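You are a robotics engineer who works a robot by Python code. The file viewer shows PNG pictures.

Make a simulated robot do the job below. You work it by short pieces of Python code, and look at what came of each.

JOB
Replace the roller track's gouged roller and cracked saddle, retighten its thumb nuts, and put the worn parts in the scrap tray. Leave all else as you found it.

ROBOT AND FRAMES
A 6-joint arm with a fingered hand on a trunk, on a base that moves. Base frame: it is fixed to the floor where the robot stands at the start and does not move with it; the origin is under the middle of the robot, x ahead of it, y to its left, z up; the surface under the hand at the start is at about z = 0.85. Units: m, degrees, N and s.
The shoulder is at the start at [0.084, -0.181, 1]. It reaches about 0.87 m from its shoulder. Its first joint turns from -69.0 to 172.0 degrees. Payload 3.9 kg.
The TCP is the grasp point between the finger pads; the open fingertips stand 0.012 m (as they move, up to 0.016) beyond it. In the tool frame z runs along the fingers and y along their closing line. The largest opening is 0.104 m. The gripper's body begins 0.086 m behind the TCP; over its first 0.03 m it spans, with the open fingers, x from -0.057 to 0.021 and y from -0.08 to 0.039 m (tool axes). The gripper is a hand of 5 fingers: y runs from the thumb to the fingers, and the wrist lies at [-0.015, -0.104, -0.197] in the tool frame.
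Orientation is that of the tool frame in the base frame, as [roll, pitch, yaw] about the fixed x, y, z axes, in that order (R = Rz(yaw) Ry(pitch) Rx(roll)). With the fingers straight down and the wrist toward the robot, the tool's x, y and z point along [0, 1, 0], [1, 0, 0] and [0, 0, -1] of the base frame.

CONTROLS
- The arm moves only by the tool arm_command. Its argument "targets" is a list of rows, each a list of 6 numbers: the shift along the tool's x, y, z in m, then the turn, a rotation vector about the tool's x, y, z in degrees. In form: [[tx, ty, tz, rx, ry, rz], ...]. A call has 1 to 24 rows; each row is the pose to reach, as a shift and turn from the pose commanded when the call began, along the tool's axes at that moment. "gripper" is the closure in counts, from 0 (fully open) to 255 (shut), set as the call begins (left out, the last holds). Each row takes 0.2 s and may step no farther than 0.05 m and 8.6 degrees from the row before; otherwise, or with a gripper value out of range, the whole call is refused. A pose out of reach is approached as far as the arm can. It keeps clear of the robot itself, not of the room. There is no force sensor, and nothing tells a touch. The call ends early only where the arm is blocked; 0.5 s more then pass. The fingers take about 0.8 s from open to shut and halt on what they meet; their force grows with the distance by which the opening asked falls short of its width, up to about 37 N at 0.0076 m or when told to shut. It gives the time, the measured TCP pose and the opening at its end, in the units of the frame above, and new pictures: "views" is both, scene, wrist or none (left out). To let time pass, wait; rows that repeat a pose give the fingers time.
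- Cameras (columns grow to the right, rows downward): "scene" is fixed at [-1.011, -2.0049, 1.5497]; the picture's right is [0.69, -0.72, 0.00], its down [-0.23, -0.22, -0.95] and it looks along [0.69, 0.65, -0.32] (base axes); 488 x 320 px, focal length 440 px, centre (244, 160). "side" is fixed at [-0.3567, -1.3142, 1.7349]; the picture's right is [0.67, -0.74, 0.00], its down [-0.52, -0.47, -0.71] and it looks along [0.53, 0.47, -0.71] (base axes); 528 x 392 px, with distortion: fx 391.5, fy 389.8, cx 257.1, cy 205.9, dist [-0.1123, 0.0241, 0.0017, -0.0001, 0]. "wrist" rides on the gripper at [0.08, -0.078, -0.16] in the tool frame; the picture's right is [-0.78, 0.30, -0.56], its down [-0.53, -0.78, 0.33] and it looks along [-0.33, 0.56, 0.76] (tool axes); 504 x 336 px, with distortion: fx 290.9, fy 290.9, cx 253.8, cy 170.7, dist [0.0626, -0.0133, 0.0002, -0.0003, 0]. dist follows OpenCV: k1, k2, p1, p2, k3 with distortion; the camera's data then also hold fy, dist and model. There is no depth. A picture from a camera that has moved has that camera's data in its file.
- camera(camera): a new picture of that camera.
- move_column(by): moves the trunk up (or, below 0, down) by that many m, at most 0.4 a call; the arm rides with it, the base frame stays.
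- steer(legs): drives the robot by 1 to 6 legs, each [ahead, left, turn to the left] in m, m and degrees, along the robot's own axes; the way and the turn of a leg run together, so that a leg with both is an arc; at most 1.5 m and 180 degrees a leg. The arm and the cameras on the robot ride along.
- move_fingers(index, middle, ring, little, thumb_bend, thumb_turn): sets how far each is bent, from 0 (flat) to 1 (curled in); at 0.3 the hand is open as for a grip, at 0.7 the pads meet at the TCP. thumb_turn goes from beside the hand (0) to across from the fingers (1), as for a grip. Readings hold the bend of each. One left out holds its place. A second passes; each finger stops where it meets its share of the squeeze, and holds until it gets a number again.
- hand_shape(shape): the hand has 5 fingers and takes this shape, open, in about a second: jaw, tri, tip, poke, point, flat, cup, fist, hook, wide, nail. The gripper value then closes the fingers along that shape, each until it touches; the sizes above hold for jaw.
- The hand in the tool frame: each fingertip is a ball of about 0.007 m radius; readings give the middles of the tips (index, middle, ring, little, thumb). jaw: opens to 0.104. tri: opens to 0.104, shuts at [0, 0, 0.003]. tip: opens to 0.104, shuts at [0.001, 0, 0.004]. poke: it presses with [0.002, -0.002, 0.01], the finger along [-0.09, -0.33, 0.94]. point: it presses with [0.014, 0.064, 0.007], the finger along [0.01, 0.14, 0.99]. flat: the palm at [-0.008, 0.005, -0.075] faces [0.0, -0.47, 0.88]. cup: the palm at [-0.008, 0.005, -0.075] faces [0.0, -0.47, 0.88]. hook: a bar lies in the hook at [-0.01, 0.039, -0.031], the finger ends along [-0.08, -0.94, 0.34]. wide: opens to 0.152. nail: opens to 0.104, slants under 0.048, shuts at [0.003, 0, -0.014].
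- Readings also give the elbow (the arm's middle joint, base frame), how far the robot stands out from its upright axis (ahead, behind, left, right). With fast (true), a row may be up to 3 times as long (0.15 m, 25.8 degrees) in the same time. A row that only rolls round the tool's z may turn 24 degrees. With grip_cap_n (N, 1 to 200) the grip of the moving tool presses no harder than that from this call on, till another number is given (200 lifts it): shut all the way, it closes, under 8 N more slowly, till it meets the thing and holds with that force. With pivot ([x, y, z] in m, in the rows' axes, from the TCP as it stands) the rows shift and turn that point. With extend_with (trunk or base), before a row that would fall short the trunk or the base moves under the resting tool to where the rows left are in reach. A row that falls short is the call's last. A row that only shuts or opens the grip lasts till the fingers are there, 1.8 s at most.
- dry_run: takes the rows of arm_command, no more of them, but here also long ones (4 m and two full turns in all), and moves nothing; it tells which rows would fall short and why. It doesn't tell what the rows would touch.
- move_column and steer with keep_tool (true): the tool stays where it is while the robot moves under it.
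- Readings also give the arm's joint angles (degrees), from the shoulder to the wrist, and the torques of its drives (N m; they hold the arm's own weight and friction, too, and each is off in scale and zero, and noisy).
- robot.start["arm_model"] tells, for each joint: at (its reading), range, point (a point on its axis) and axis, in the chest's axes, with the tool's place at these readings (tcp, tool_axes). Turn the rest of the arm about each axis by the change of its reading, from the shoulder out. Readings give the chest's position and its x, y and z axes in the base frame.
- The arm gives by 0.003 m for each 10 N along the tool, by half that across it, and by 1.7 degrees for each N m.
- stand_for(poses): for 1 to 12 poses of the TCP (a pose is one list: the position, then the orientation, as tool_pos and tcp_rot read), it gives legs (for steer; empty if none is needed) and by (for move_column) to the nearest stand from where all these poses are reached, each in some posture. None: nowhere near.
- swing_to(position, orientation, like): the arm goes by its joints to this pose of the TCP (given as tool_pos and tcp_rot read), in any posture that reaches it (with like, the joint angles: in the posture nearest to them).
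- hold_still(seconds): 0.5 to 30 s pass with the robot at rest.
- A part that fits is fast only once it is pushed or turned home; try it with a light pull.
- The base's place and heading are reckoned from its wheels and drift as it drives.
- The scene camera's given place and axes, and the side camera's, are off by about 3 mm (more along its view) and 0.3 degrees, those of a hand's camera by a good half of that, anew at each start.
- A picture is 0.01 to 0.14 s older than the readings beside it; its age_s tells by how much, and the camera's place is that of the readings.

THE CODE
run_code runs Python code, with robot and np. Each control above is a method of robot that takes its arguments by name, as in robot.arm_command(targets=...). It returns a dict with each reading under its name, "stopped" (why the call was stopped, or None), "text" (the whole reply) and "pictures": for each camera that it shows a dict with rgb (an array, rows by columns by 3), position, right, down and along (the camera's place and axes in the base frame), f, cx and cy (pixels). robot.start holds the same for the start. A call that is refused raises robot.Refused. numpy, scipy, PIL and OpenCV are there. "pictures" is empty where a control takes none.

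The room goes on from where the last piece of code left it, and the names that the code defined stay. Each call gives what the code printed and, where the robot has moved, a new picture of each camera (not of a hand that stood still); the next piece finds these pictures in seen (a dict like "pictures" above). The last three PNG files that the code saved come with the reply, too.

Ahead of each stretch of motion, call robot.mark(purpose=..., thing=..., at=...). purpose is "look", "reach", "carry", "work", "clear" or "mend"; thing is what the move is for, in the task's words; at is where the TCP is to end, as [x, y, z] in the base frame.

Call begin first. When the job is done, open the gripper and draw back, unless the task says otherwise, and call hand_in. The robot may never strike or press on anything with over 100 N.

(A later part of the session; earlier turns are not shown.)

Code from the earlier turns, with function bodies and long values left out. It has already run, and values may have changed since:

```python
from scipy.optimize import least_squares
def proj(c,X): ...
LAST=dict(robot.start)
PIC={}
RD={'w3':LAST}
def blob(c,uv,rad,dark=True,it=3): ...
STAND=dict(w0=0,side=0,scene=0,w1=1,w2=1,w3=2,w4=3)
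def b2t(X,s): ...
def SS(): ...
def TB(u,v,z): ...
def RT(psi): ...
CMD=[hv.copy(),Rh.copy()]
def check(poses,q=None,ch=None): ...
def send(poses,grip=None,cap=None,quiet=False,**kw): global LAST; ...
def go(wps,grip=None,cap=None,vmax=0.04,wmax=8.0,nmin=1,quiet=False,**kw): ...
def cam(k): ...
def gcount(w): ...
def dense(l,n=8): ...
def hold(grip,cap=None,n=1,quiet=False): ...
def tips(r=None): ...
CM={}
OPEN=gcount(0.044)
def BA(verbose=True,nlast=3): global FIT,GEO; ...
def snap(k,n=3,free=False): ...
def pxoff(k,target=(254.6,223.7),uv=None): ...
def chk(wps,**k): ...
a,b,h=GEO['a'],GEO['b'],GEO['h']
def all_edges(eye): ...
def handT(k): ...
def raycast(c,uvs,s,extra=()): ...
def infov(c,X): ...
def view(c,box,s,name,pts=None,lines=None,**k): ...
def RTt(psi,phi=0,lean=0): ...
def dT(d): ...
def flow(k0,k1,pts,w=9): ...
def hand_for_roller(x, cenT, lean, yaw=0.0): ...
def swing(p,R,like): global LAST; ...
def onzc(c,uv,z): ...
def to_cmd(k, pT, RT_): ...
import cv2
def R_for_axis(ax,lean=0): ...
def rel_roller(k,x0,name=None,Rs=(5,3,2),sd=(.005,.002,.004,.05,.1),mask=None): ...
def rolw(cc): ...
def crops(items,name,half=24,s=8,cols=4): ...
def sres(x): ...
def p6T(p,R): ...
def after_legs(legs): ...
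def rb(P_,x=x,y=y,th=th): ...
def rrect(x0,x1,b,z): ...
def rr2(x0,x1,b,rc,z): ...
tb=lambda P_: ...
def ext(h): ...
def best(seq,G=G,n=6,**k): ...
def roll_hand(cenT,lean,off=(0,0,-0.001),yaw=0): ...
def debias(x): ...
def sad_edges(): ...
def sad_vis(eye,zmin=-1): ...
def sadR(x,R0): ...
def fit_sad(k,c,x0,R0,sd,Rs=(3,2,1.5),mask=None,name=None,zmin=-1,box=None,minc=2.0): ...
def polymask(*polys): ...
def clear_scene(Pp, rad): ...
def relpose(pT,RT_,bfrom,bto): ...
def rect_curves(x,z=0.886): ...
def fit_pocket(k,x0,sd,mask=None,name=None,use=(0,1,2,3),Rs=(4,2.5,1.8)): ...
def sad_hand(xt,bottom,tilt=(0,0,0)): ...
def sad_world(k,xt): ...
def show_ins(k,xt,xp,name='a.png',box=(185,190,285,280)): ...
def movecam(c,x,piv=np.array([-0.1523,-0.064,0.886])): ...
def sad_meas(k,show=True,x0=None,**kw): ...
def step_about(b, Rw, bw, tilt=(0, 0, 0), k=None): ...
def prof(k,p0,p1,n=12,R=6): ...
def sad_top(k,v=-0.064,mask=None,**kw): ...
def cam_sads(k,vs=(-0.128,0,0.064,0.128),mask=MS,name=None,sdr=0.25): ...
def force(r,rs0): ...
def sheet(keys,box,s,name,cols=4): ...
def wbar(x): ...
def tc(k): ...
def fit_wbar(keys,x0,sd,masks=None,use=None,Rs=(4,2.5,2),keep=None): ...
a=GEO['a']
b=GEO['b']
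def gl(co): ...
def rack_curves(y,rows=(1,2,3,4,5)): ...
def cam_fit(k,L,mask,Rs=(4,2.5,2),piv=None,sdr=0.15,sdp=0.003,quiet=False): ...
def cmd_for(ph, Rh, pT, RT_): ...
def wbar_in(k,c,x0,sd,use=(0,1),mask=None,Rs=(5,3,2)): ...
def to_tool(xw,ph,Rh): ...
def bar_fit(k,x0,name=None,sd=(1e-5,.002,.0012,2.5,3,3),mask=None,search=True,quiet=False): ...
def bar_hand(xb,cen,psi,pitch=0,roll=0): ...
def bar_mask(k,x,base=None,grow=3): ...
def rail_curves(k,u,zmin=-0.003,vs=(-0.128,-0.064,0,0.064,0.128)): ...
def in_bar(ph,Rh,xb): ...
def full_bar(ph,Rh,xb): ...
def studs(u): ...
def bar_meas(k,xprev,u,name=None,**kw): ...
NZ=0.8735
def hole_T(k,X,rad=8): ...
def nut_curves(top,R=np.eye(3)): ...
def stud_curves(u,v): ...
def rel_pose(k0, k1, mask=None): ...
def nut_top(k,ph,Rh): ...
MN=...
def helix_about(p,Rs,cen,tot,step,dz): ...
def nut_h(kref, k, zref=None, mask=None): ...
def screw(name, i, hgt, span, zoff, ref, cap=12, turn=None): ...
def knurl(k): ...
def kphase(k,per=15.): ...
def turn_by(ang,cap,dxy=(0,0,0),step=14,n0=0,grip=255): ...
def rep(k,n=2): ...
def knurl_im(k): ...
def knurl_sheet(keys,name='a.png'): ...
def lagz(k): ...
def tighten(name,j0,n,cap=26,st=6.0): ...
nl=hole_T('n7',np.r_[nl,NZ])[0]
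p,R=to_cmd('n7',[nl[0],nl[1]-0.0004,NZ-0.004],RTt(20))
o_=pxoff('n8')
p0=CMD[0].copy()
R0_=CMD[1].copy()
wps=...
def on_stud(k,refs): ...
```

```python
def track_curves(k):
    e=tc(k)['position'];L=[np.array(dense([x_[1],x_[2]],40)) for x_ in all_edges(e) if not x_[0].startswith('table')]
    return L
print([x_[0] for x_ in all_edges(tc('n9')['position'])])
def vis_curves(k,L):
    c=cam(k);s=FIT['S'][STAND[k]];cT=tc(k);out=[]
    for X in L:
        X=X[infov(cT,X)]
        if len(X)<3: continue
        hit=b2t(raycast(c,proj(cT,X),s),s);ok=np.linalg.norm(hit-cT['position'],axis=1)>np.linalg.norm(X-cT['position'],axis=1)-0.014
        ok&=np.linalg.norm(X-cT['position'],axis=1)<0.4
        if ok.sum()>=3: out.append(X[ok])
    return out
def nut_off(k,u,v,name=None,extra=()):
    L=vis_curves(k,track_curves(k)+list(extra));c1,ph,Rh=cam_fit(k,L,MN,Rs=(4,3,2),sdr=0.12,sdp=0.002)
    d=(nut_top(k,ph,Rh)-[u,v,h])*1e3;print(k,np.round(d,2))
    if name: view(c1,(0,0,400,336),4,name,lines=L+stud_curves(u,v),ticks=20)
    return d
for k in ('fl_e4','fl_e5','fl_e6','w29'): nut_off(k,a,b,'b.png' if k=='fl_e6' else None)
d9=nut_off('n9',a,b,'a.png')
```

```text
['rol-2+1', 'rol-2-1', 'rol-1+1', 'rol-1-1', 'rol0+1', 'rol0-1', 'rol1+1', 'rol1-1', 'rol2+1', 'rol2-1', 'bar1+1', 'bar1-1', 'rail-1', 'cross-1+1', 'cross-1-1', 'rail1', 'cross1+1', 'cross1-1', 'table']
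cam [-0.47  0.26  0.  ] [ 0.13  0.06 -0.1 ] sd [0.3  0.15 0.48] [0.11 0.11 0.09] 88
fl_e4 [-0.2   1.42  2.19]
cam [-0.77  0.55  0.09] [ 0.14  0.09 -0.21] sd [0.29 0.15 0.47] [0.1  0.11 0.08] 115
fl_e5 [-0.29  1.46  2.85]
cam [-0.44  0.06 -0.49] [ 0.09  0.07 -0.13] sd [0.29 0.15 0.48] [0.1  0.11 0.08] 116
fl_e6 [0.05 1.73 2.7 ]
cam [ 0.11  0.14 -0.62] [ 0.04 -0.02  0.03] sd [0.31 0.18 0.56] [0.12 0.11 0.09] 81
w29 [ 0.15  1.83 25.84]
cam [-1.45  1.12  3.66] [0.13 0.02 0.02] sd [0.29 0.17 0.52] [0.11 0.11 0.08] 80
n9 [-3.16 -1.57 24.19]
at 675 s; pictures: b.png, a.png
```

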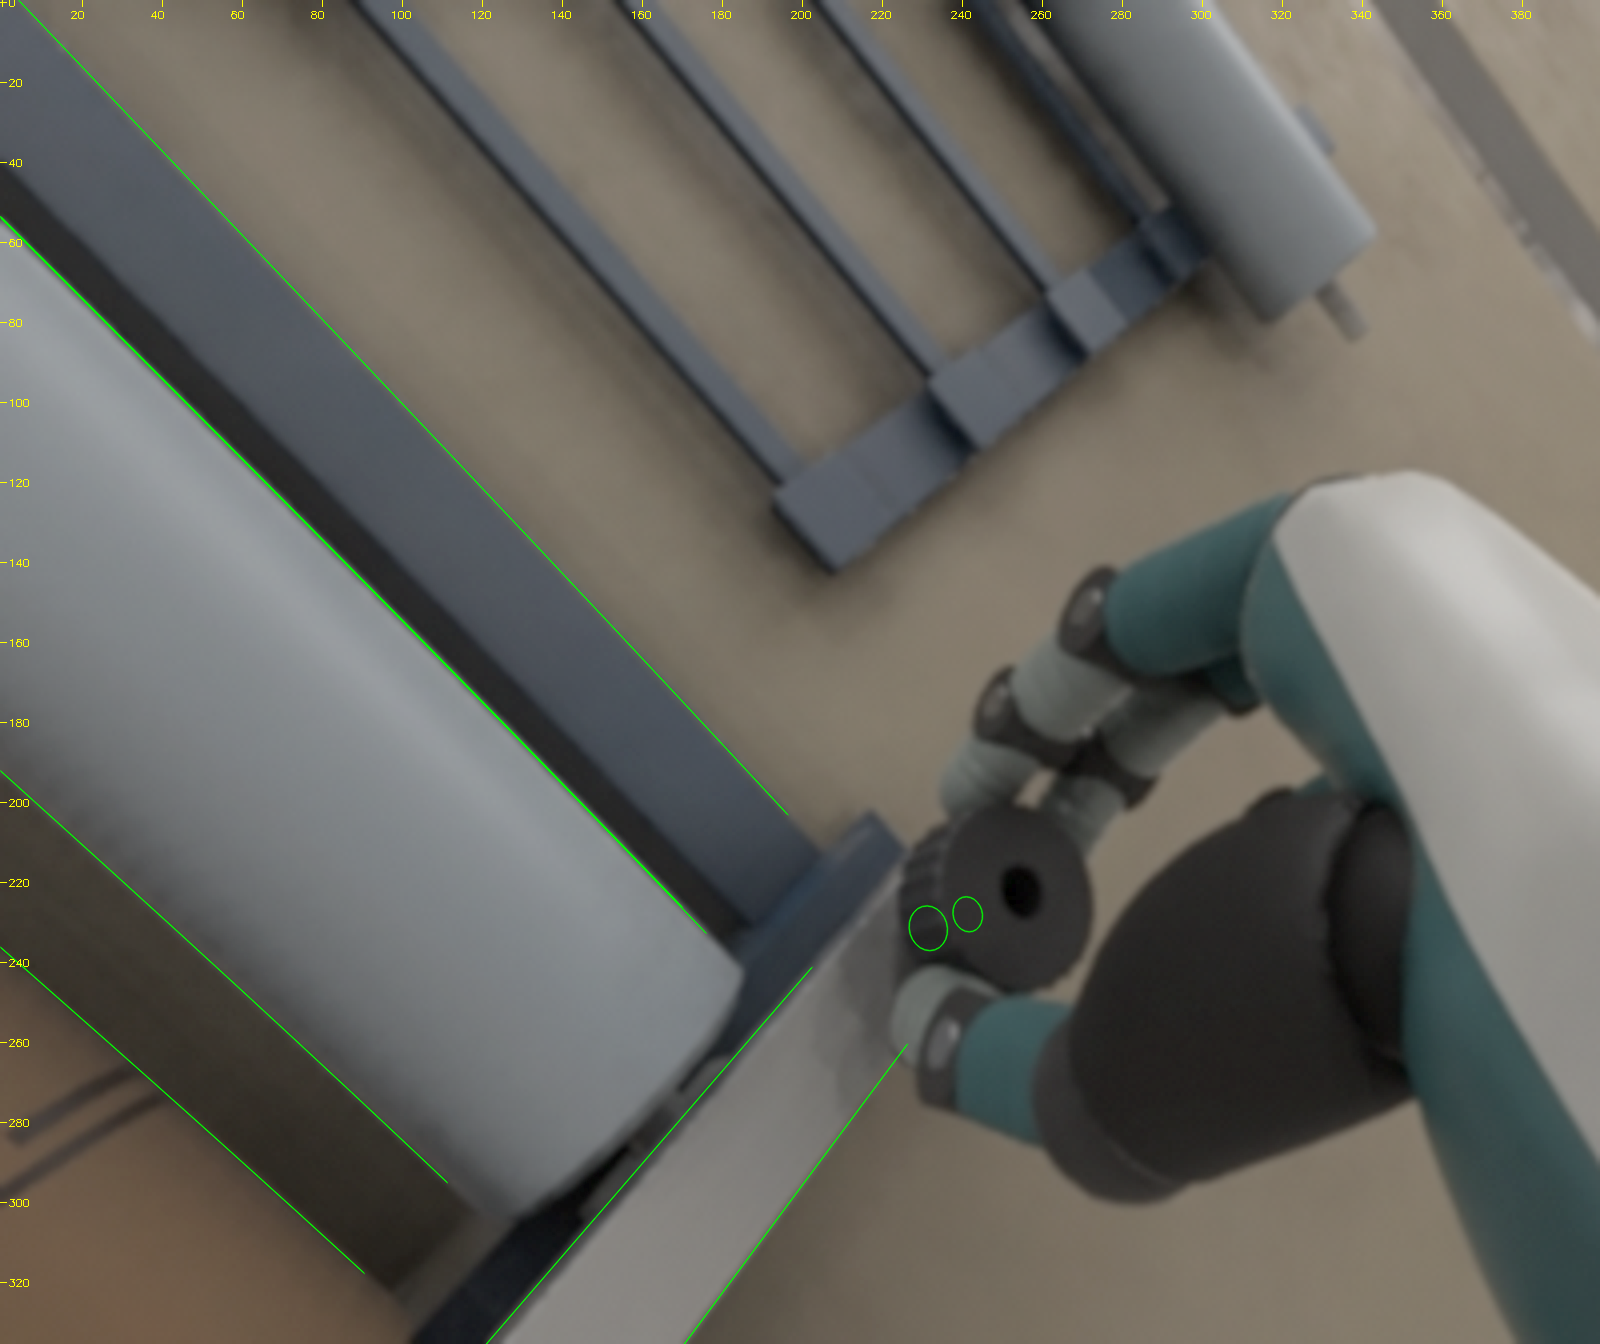

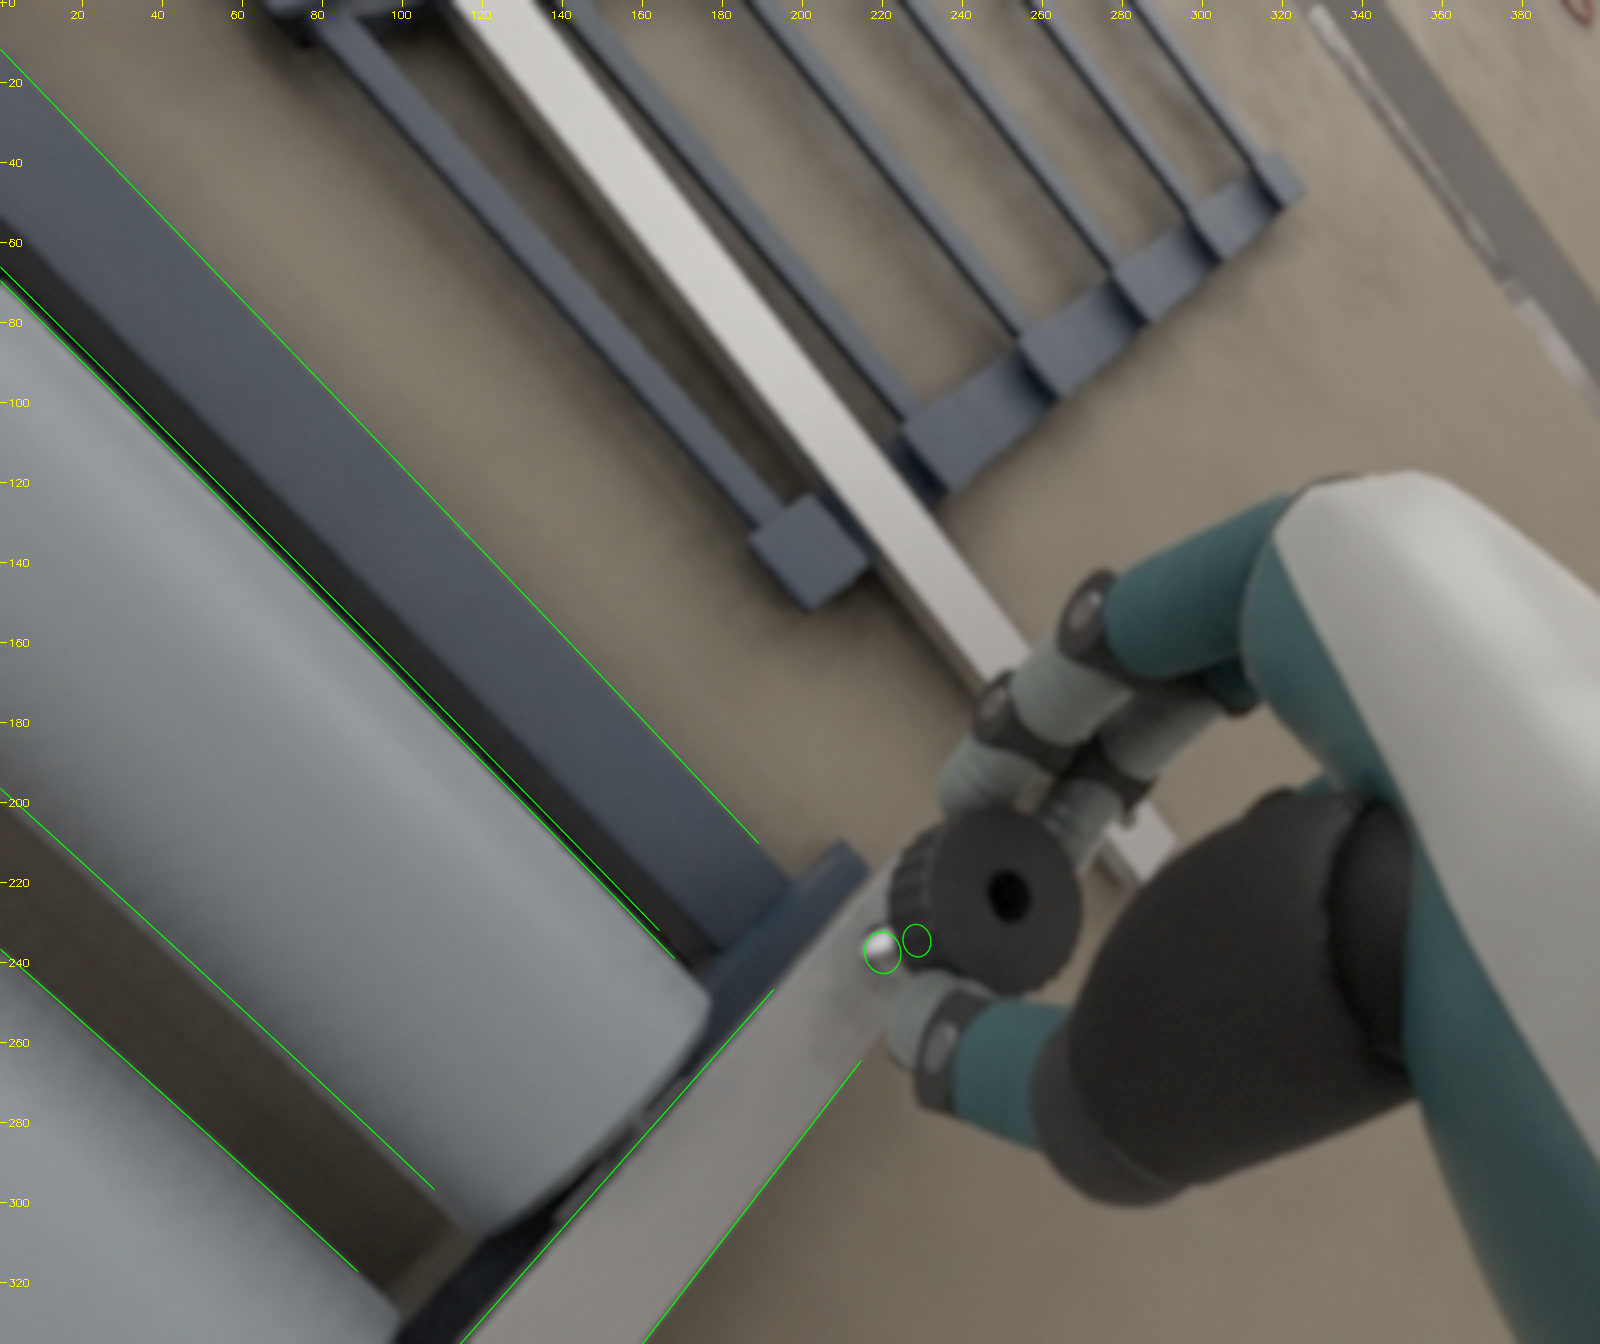

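```python
import inspect
d=nut_off('n9',a,b,name='x1.png')
print(sorted([k for k in PIC if k.startswith('fl') or k.startswith('n')]))
```

```text
cam [-1.45  1.12  3.66] [0.13 0.02 0.02] sd [0.29 0.17 0.52] [0.11 0.11 0.08] 80
n9 [-3.16 -1.57 24.19]
['fl_e1', 'fl_e2', 'fl_e3', 'fl_e4', 'fl_e5', 'fl_e6', 'fl_e7', 'fl_m', 'fl_s0', 'fl_s2', 'fl_s3', 'fl_s4', 'fl_s5', 'fl_s6', 'fl_s7', 'n0', 'n1', 'n2', 'n3', 'n4', 'n5', 'n6', 'n7', 'n8', 'n9', 'nb_grip', 'nb_l1', 'nb_l10', 'nb_l11', 'nb_l12', 'nb_l13', 'nb_l2', 'nb_l3', 'nb_l4', 'nb_l5', 'nb_l6', 'nb_l7', 'nb_l8', 'nb_l9', 'nb_m0', 'nb_m1', 'nb_m2', 'nb_m3', 'nb_m4', 'nb_open', 'nb_r0', 'nr_e1', 'nr_e2', 'nr_e3', 'nr_e4', 'nr_e5', 'nr_e6', 'nr_m', 'nr_s0', 'nr_s2', 'nr_s3', 'nr_s4', 'nr_s5', 'nr_s6']
at 675 s; pictures: x1.png
```

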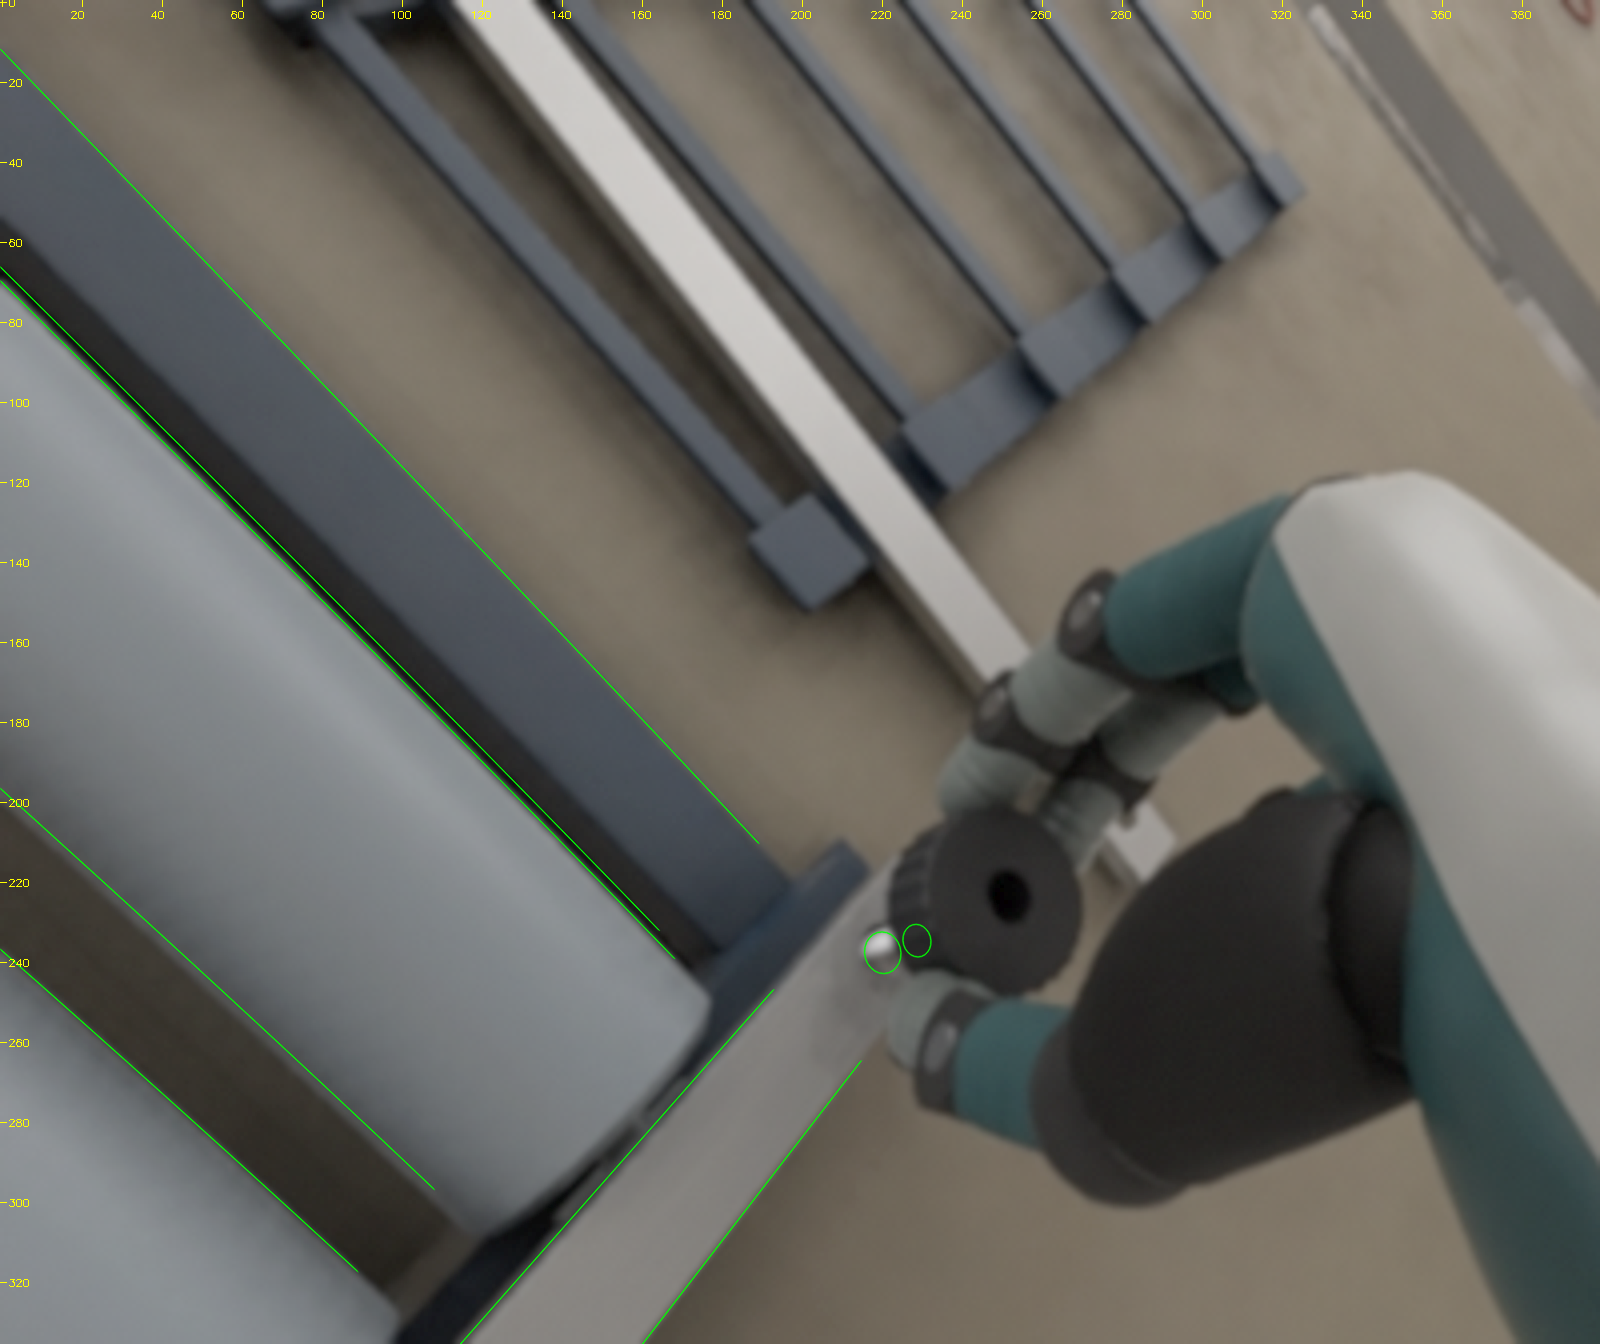

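```python
D=on_stud('n9',['fl_e4','fl_e5','fl_e6','fl_e7'])
for k in ['fl_e4','fl_e5','fl_e6','fl_e7']: print(k,np.round(handT(k)[0],4),np.round(pxoff(k),1),STAND[k]); nut_off(k,a,b)
print(np.round(handT('n9')[0],4), b2t(CMD[0],SS()))
view(tc('fl_e6'),(0,0,400,336),3,'x2.png')
```

```text
rel fl_e4 n9 [-0.72  2.12 -0.27  0.62  0.12  0.52] n 62 inl 1
   fl_e4 [-2.68 -1.79 18.06]
rel fl_e5 n9 [-0.13  0.22  2.83  0.04  0.43  0.2 ] n 64 inl 3
   fl_e5 [-2.28 -3.39 20.61]
rel fl_e6 n9 [-1.36  2.3   1.01  0.61 -0.05  0.44] n 66 inl 4
   fl_e6 [-3.55 -2.11 18.33]
rel fl_e7 n9 [ 0.91  1.12 -0.18  0.25  0.75  0.15] n 69 inl 3
   fl_e7 [-1.92 -2.9  14.27]
fl_e4 [0.1529 0.1782 0.9357] [-0.  1.] 4
cam [-0.47  0.26  0.  ] [ 0.13  0.06 -0.1 ] sd [0.3  0.15 0.48] [0.11 0.11 0.09] 88
fl_e4 [-0.2   1.42  2.19]
fl_e5 [0.1529 0.1788 0.9363] [0.2 0. ] 4
cam [-0.77  0.55  0.09] [ 0.14  0.09 -0.21] sd [0.29 0.15 0.47] [0.1  0.11 0.08] 115
fl_e5 [-0.29  1.46  2.85]
fl_e6 [0.1532 0.1788 0.9367] [0.2 0.9] 4
cam [-0.44  0.06 -0.49] [ 0.09  0.07 -0.13] sd [0.29 0.15 0.48] [0.1  0.11 0.08] 116
fl_e6 [0.05 1.73 2.7 ]
fl_e7 [0.1537 0.1781 0.9396] [-0.1  1.1] 4
cam [-0.18  1.01  0.36] [ 0.17 -0.03  0.06] sd [0.29 0.15 0.48] [0.11 0.11 0.08] 117
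fl_e7 [0.98 2.32 6.45]
[0.1522 0.1768 0.954 ] [0.1523 0.1779 0.953 ]
at 675 s; pictures: x2.png
```

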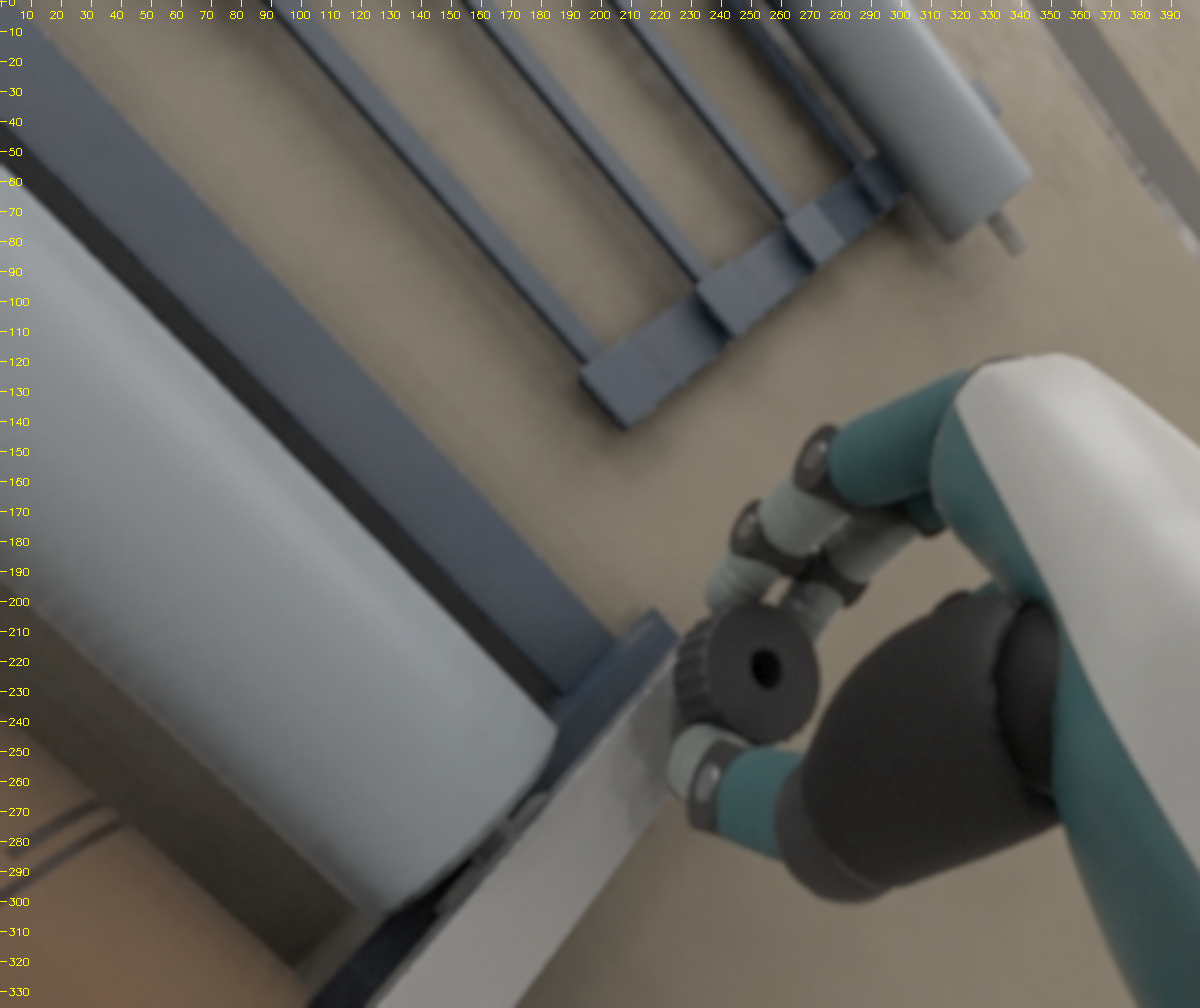

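```python
robot.mark(purpose='carry',thing='far left thumb nut',at=[float(x) for x in TB(a+0.0024,b+0.0023,0.9375)])
r=go([(CMD[0]+dT([0.0024,0.0023,-0.005]),CMD[1])],nmin=2)
snap('n10',3);print(np.round(pxoff('n10'),1),np.round(handT('n10')[0],4))
d=nut_off('n10',a,b,name='x1.png');D=on_stud('n10',['fl_e4','fl_e5','fl_e6'])
```

```text
t 676.3 stop None dp mm [-0.7  0.6  1.2] dr [ 0.3  0.2 -0.1] w 0.0237 at [0.1539 0.1806 0.9492]
[ 1.7 -0.5] [0.1544 0.18   0.9488]
cam [-0.86  1.21  2.77] [ 0.11 -0.    0.06] sd [0.28 0.16 0.49] [0.11 0.11 0.08] 76
n10 [-0.25  2.18 18.08]
rel fl_e4 n10 [ 0.7   1.   -0.07  0.51 -0.01  0.69] n 62 inl 2
   fl_e4 [ 1.06  0.76 13.05]
rel fl_e5 n10 [-0.46  0.55  0.24  0.64 -0.78  0.61] n 61 inl 2
   fl_e5 [-0.36  0.56 12.75]
rel fl_e6 n10 [-0.17  3.84  0.09  0.09 -0.01  0.52] n 59 inl 7
   fl_e6 [-0.03  3.13 12.21]
at 676 s; pictures: scene, wrist, side, x1.png
```

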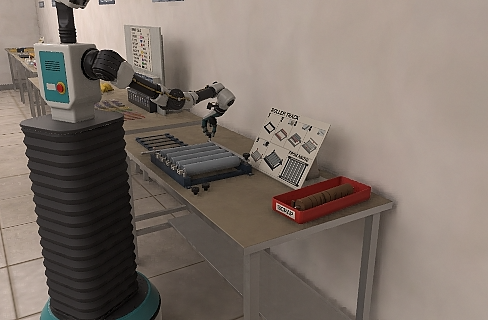

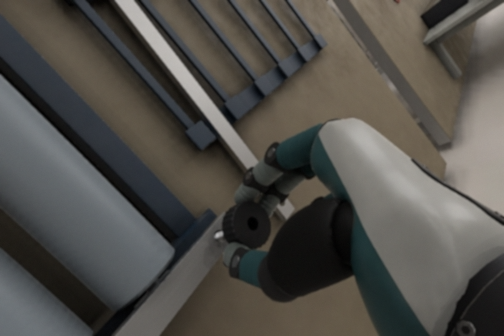

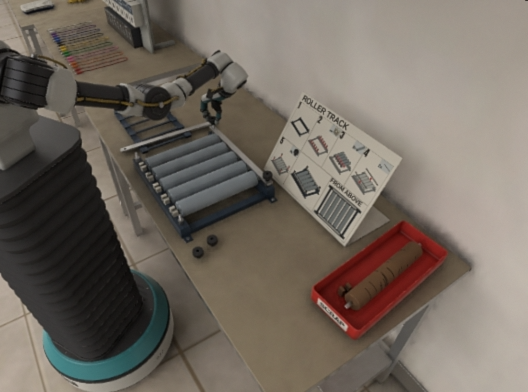

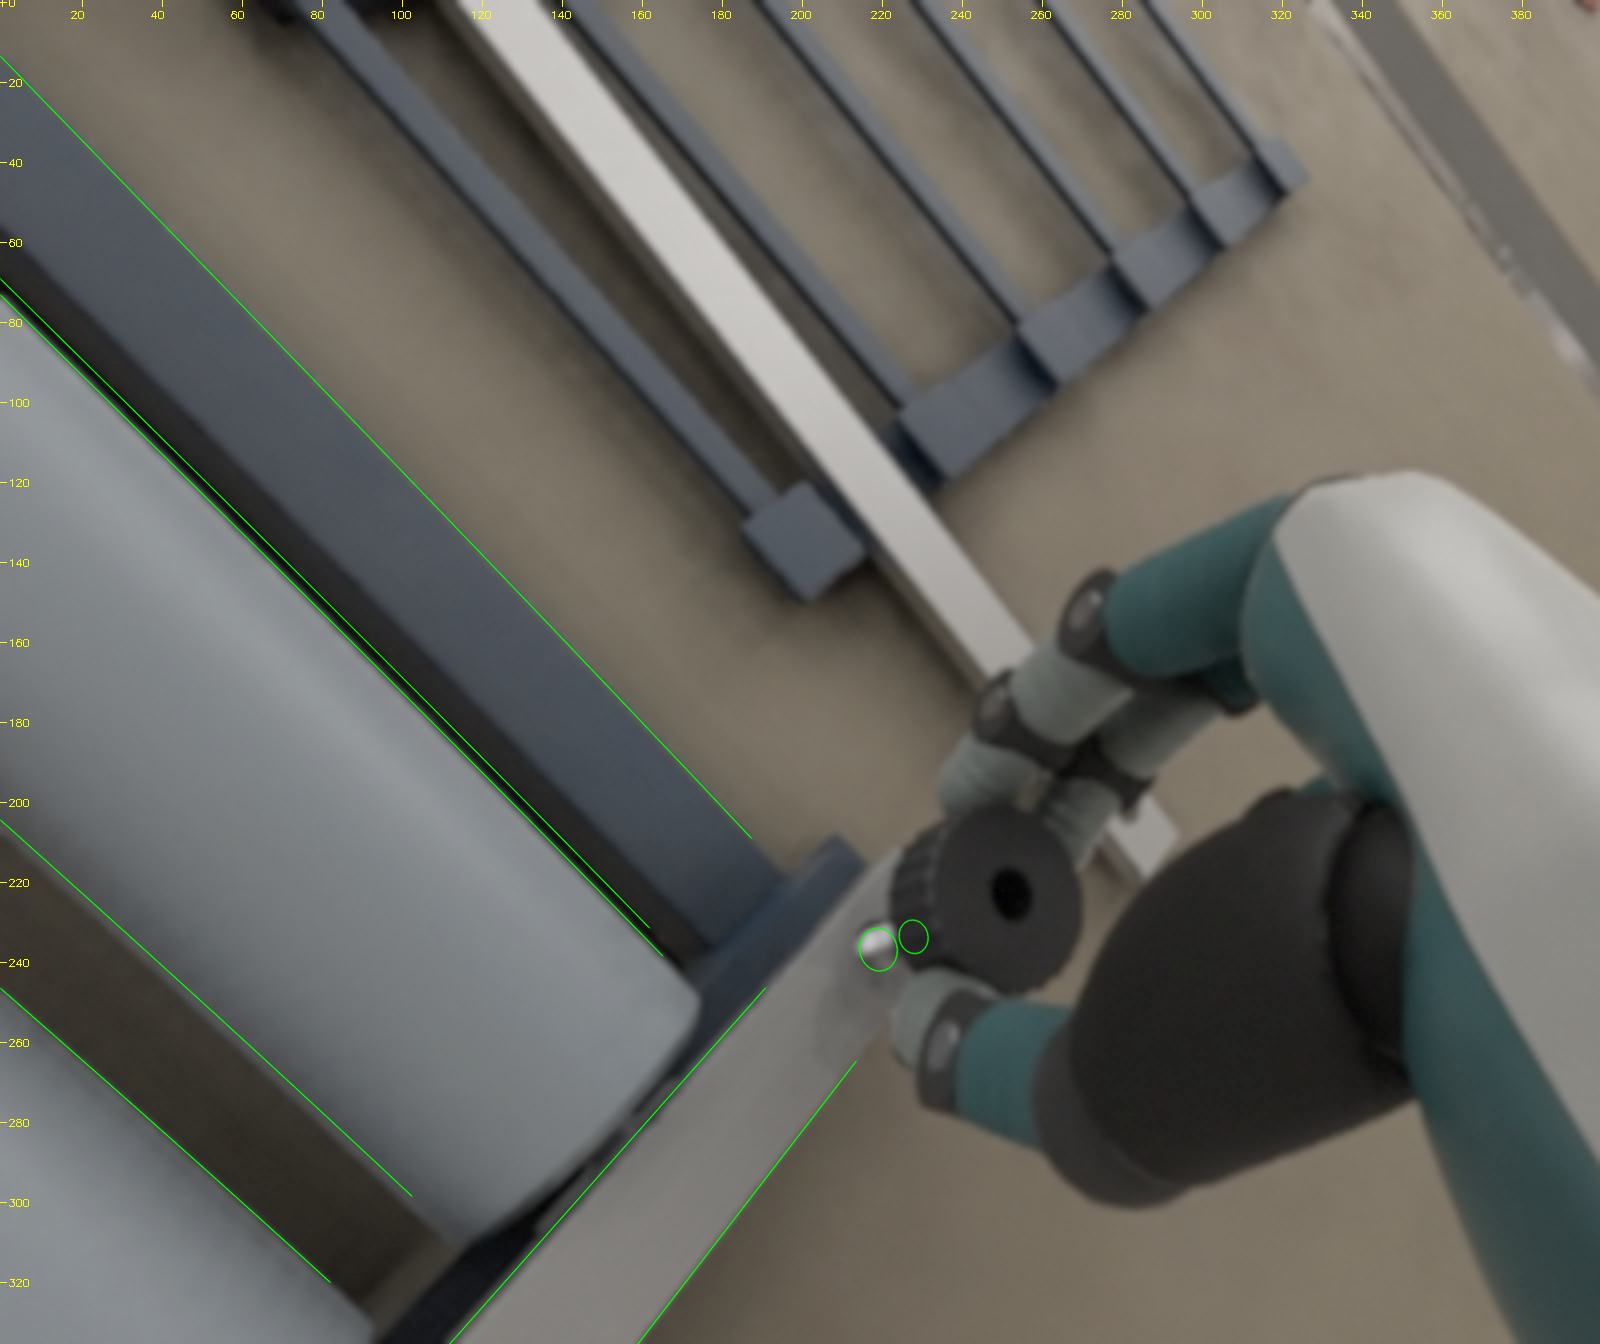

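```python
r=go([(CMD[0]+dT([-0.0002,-0.001,-0.001]),CMD[1]),(CMD[0]+dT([-0.0002,-0.001,-0.006]),CMD[1])],vmax=0.004)
snap('n11',3);print(np.round(pxoff('n11'),1),np.round(handT('n11')[0],4),force(LAST,[RD['n9'],RD['n10']]))
d=nut_off('n11',a,b,name='x1.png');D=on_stud('n11',['fl_e4','fl_e5','fl_e6'])
```

```text
t 677.2 stop None dp mm [ 1.1 -0.1  6.4] dr [ 0.4  0.1 -0.2] w 0.0243 at [0.1556 0.1794 0.9484]
[1.4 0.2] [0.1556 0.1794 0.9475] (array([-0.2, -0.3,  7. ]), array([ 0.57,  0.06,  0.29,  0.06, -0.  ,  0.01]), array([-3.54, -0.96, -1.99, -0.4 ,  0.08, -0.1 ]))
cam [-1.65  1.2   2.06] [0.11 0.   0.05] sd [0.28 0.16 0.49] [0.11 0.11 0.08] 76
n11 [ 0.27  2.33 16.07]
rel fl_e4 n11 [-1.46  1.28  1.88 -0.03 -0.05  0.11] n 62 inl 3
   fl_e4 [ 0.19  1.26 13.71]
rel fl_e5 n11 [-1.34  1.4   0.35  0.09  0.04  0.13] n 62 inl 2
   fl_e5 [ 0.11  1.62 11.6 ]
rel fl_e6 n11 [-0.97  3.52  0.92 -0.21  0.24  0.29] n 61 inl 6
   fl_e6 [ 0.49  3.   11.75]
at 677 s; pictures: scene, wrist, side, x1.png
```

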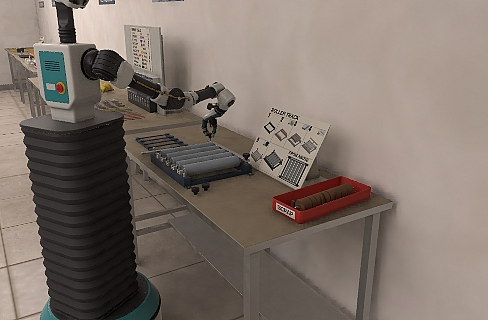

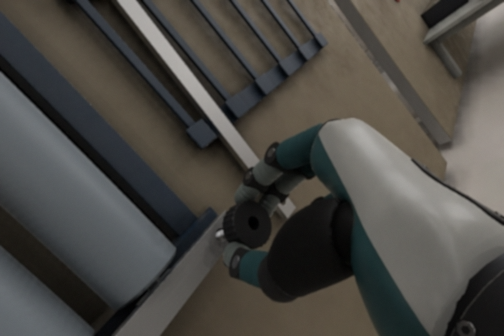

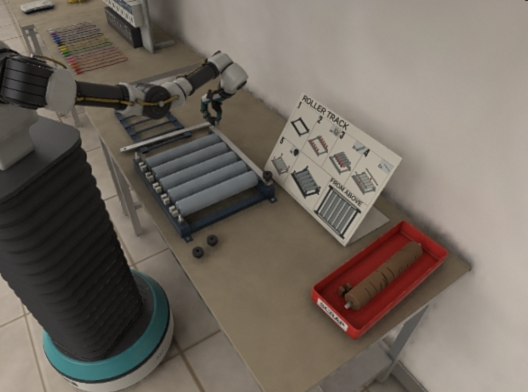

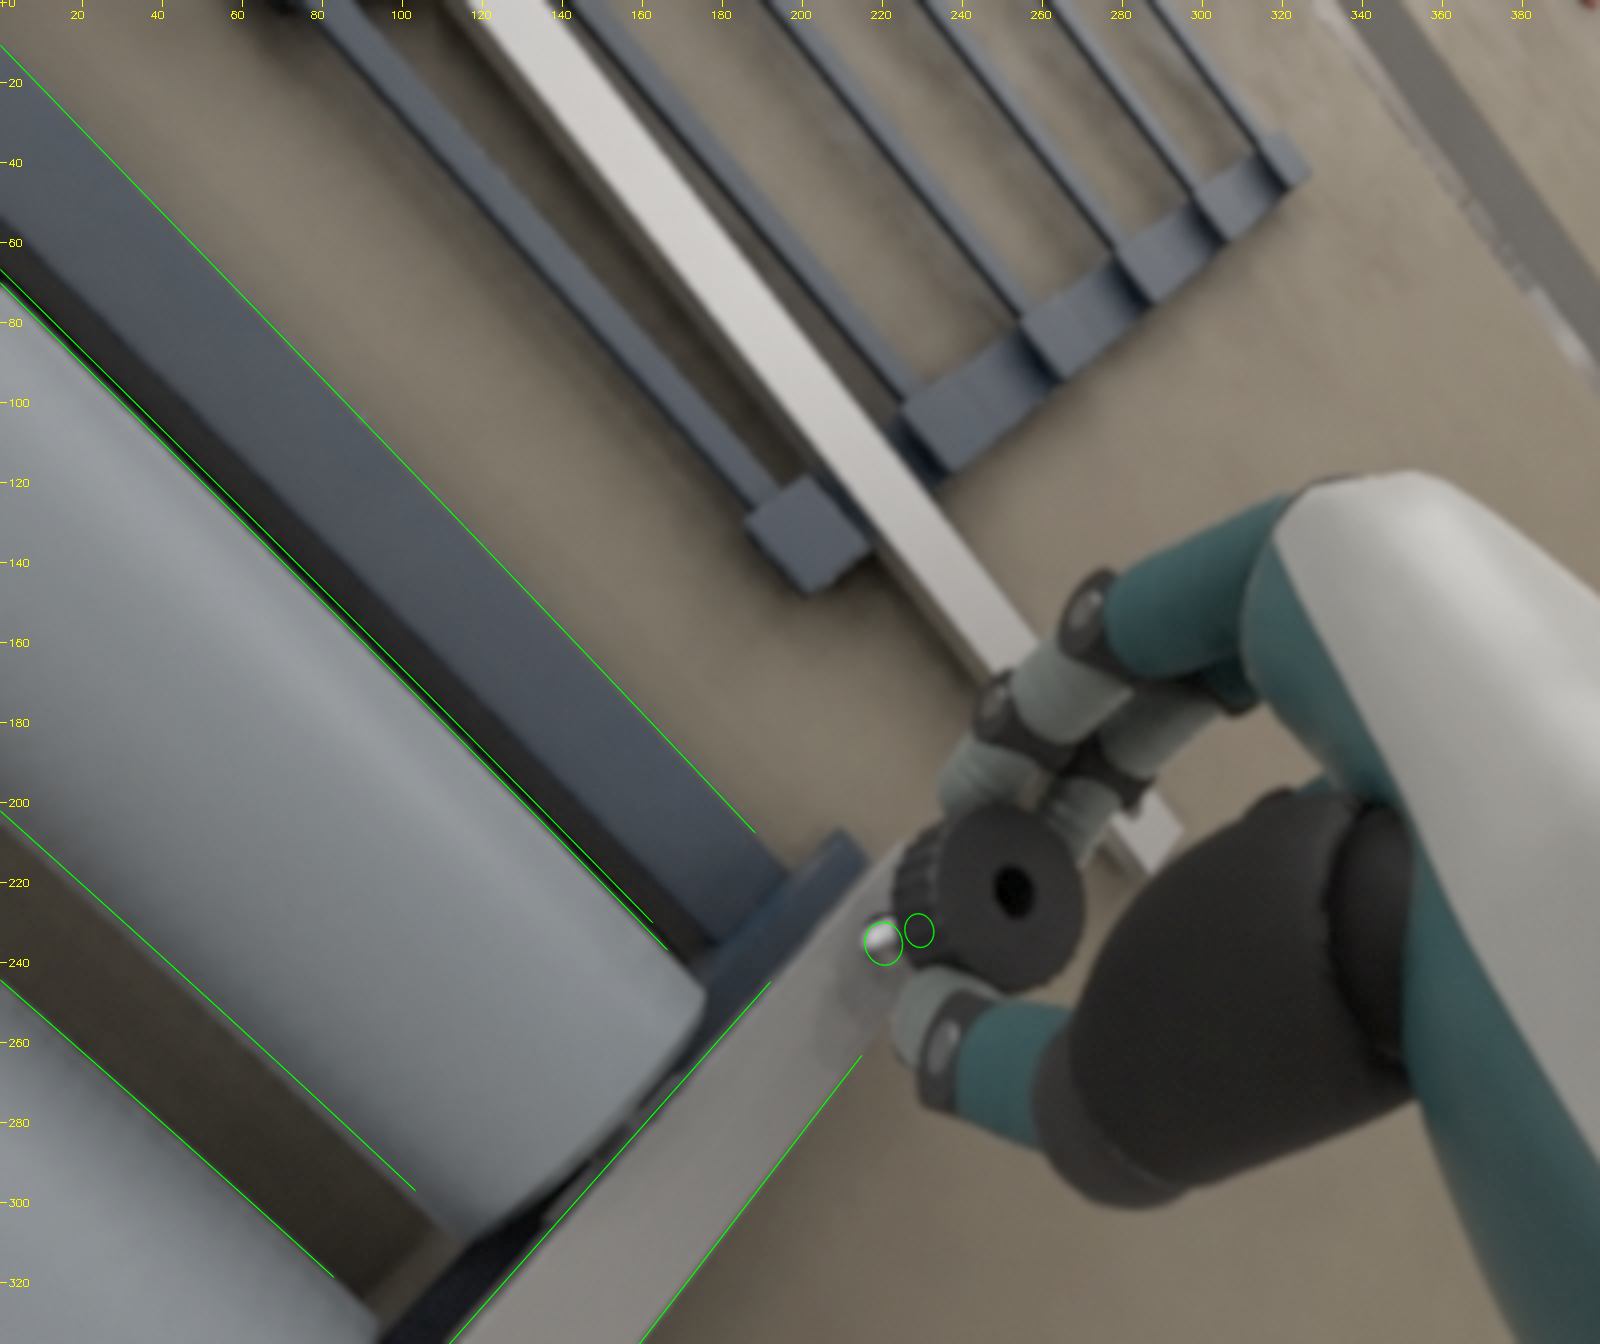

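```python
snap('n11',8)
from PIL import Image
def crop(k,box,s=14,lo=None,hi=None,g=0.6):
    im=PIC[k]['rgb'][box[1]:box[3],box[0]:box[2]].astype(float)
    lo=np.percentile(im,0.5) if lo is None else lo;hi=np.percentile(im,99.8) if hi is None else hi
    im=(np.clip((im-lo)/(hi-lo),0,1)**g*255).astype(np.uint8)
    return cv2.resize(im,None,fx=s,fy=s,interpolation=cv2.INTER_CUBIC)
box=(205,195,280,255)
def grid(im,box,s):
    im=im.copy()
    for x in range((box[0]//5+1)*5,box[2],5):
        X=int((x-box[0]+0.5)*s);cv2.line(im,(X,0),(X,8),(255,255,0),1);cv2.putText(im,str(x),(X-12,22),0,0.4,(255,255,0),1)
    for y in range((box[1]//5+1)*5,box[3],5):
        Y=int((y-box[1]+0.5)*s);cv2.line(im,(0,Y),(8,Y),(255,255,0),1);cv2.putText(im,str(y),(10,Y+4),0,0.4,(255,255,0),1)
    return im
ims=[grid(crop(k,box,11),box,11) for k in ['n11','fl_e6','n9','fl_e7']]
Image.fromarray(np.vstack([np.hstack(ims[:2]),np.hstack(ims[2:])])).save('x1.png')
for k in ['n3','n4','n5','n6','n7','n8','n9','n10','n11']: print(k,STAND[k],np.round(handT(k)[0],4),np.round(b2t(CM[k][0],FIT['S'][STAND[k]]),4))
```

```text
n3 11 [ 0.1516 -0.1792  0.9518] [ 0.1523 -0.1779  0.953 ]
n4 11 [ 0.1528 -0.1776  0.9424] [ 0.1529 -0.1774  0.944 ]
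n5 11 [ 0.1523 -0.1784  0.9371] [ 0.1529 -0.1774  0.936 ]
n6 11 [ 0.153  -0.1789  0.9688] [ 0.153  -0.1792  0.9686]
n7 11 [0.2203 0.1546 0.8932] [0.2203 0.1535 0.893 ]
n8 11 [0.22   0.1513 0.8698] [0.2202 0.1508 0.8693]
n9 11 [0.1522 0.1768 0.954 ] [0.1523 0.1779 0.953 ]
n10 11 [0.1544 0.18   0.9488] [0.1547 0.1802 0.948 ]
n11 11 [0.1556 0.1794 0.9475] [0.1545 0.1792 0.942 ]
at 677 s; pictures: x1.png
```

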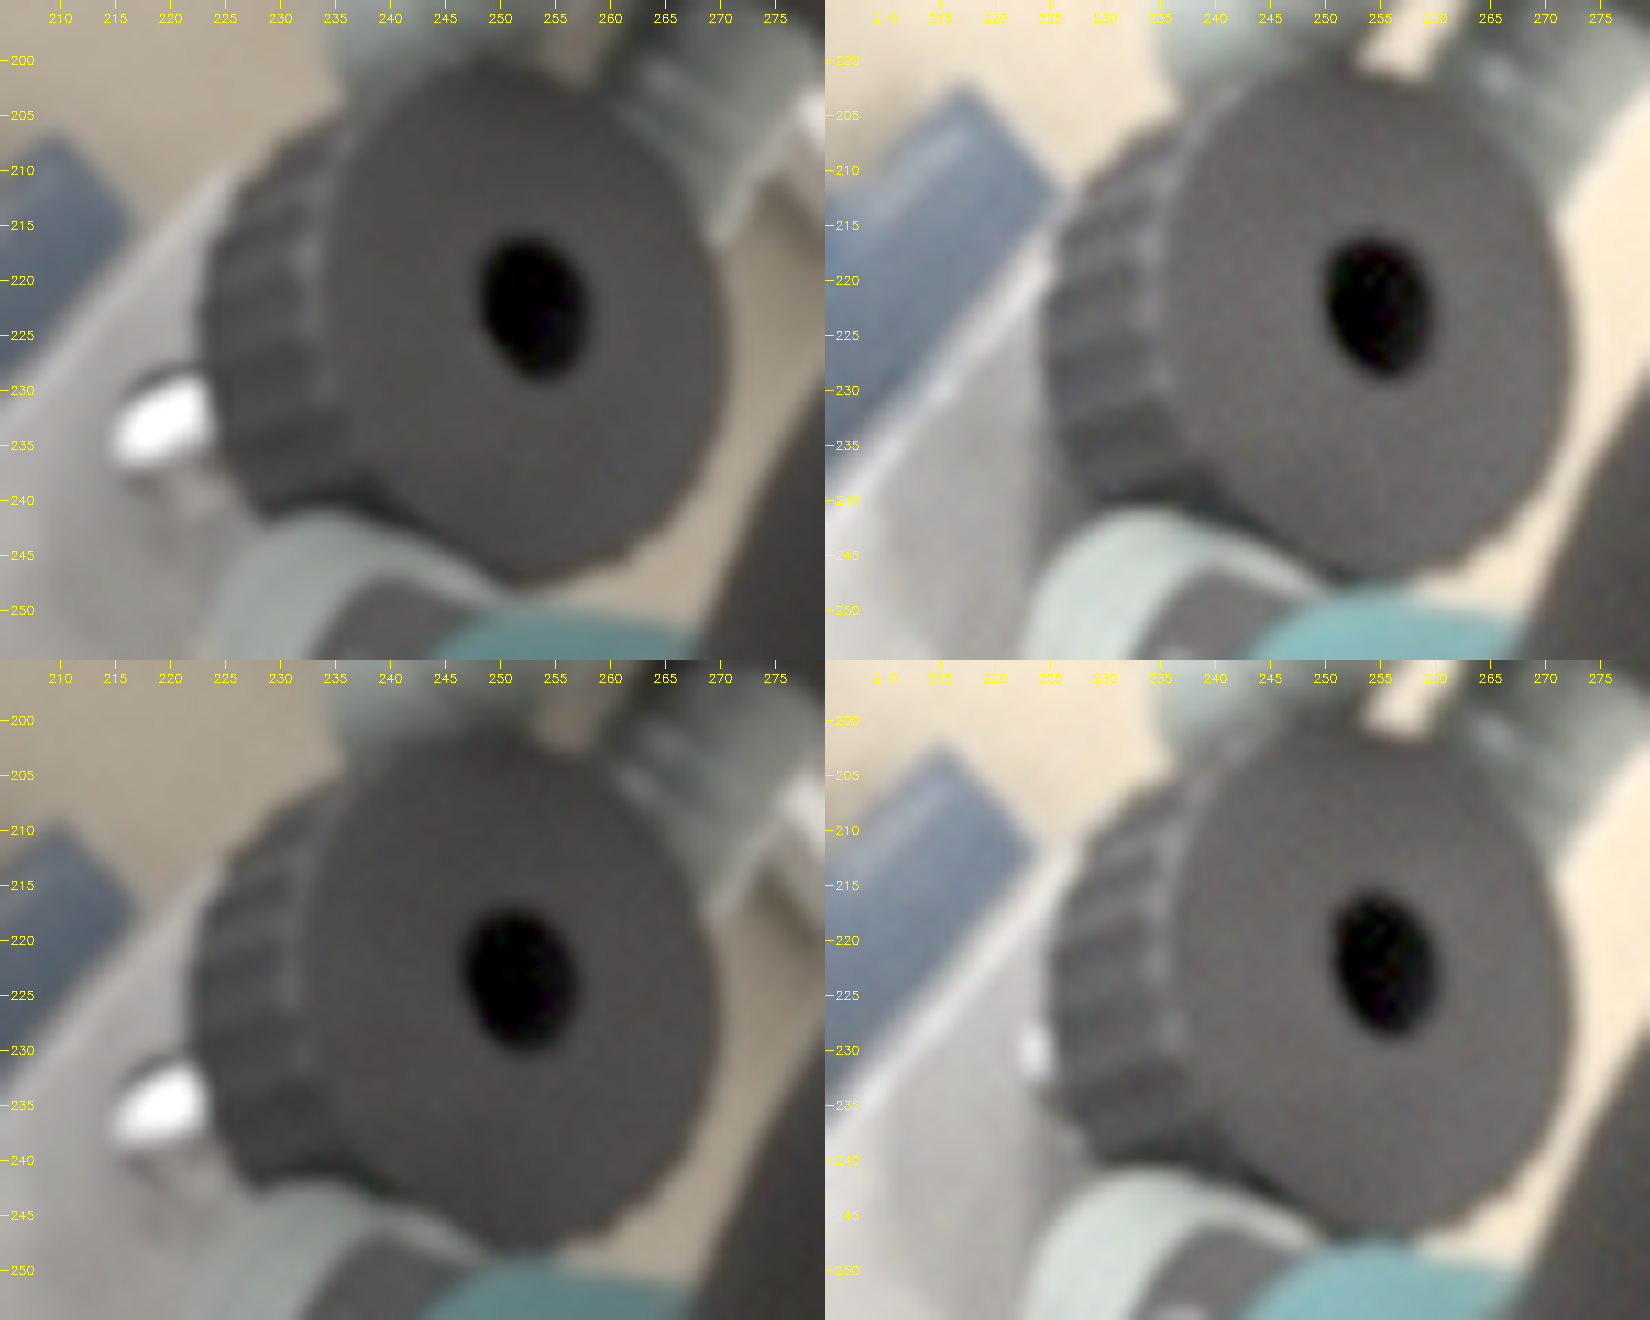

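```python
def onz(c,uv,z): return least_squares(lambda x:proj(c,[x[0],x[1],z])[0]-np.array(uv),[a,b]).x
k='n11';c=tc(k);hn=blob(PIC[k],(253,222.4),9);print(hn,c['position'])
for dz in (0,0.002):
  cc=movecam(c,np.r_[0,0,dz,0,0,0],handT(k)[0])
  F=onz(cc,(219.3,234.7),0.912)
  for zn in (0.949,0.950,0.951,0.952): print(dz,zn,np.round((onz(cc,hn,zn)-F)*1e3,2),'foot',np.round((F-[a,b])*1e3,2))
# FR case for comparison
for kk in ['n3','n4','n5']: print(kk,np.round(pxoff(kk),1),blob(PIC[kk],(254,224),9))
print(hole_T('fl_s0',np.array([a,b,h])))
box=(208,222,232,246);im=grid(crop('n11',box,40,g=1.0),box,40)
t=np.linspace(0,2*np.pi,60);F=onz(c,(219.3,234.7),0.912)
for r_,z_ in ((0.004,0.912),(0.0045,0.912),(0.004,0.92)):
    P_=proj(c,np.c_[F[0]+r_*np.cos(t),F[1]+r_*np.sin(t),z_+0*t]);cv2.polylines(im,[((P_-box[:2]+0.5)*40).astype(np.int32)],False,(0,255,0),1)
Image.fromarray(im).save('x1.png')
```

```text
[252.9975 222.4177] [0.1019 0.0776 1.1074]
0 0.949 [2.81 5.23] foot [ 0.2  -2.61]
0 0.95 [2.47 4.58] foot [ 0.2  -2.61]
0 0.951 [2.14 3.93] foot [ 0.2  -2.61]
0 0.952 [1.8  3.28] foot [ 0.2  -2.61]
0.002 0.949 [2.97 5.53] foot [ 0.72 -1.61]
0.002 0.95 [2.63 4.88] foot [ 0.72 -1.61]
0.002 0.951 [2.29 4.23] foot [ 0.72 -1.61]
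0.002 0.952 [1.96 3.58] foot [ 0.72 -1.61]
n3 [ 0.5 -1.1] [253.5309 224.8816]
n4 [ 0.6 -0.9] [253.4792 224.4374]
n5 [ 0.3 -1.1] [253.6878 224.919 ]
(array([0.1533, 0.1783]), array([253.6962, 223.0986]))
at 677 s; pictures: x1.png
```

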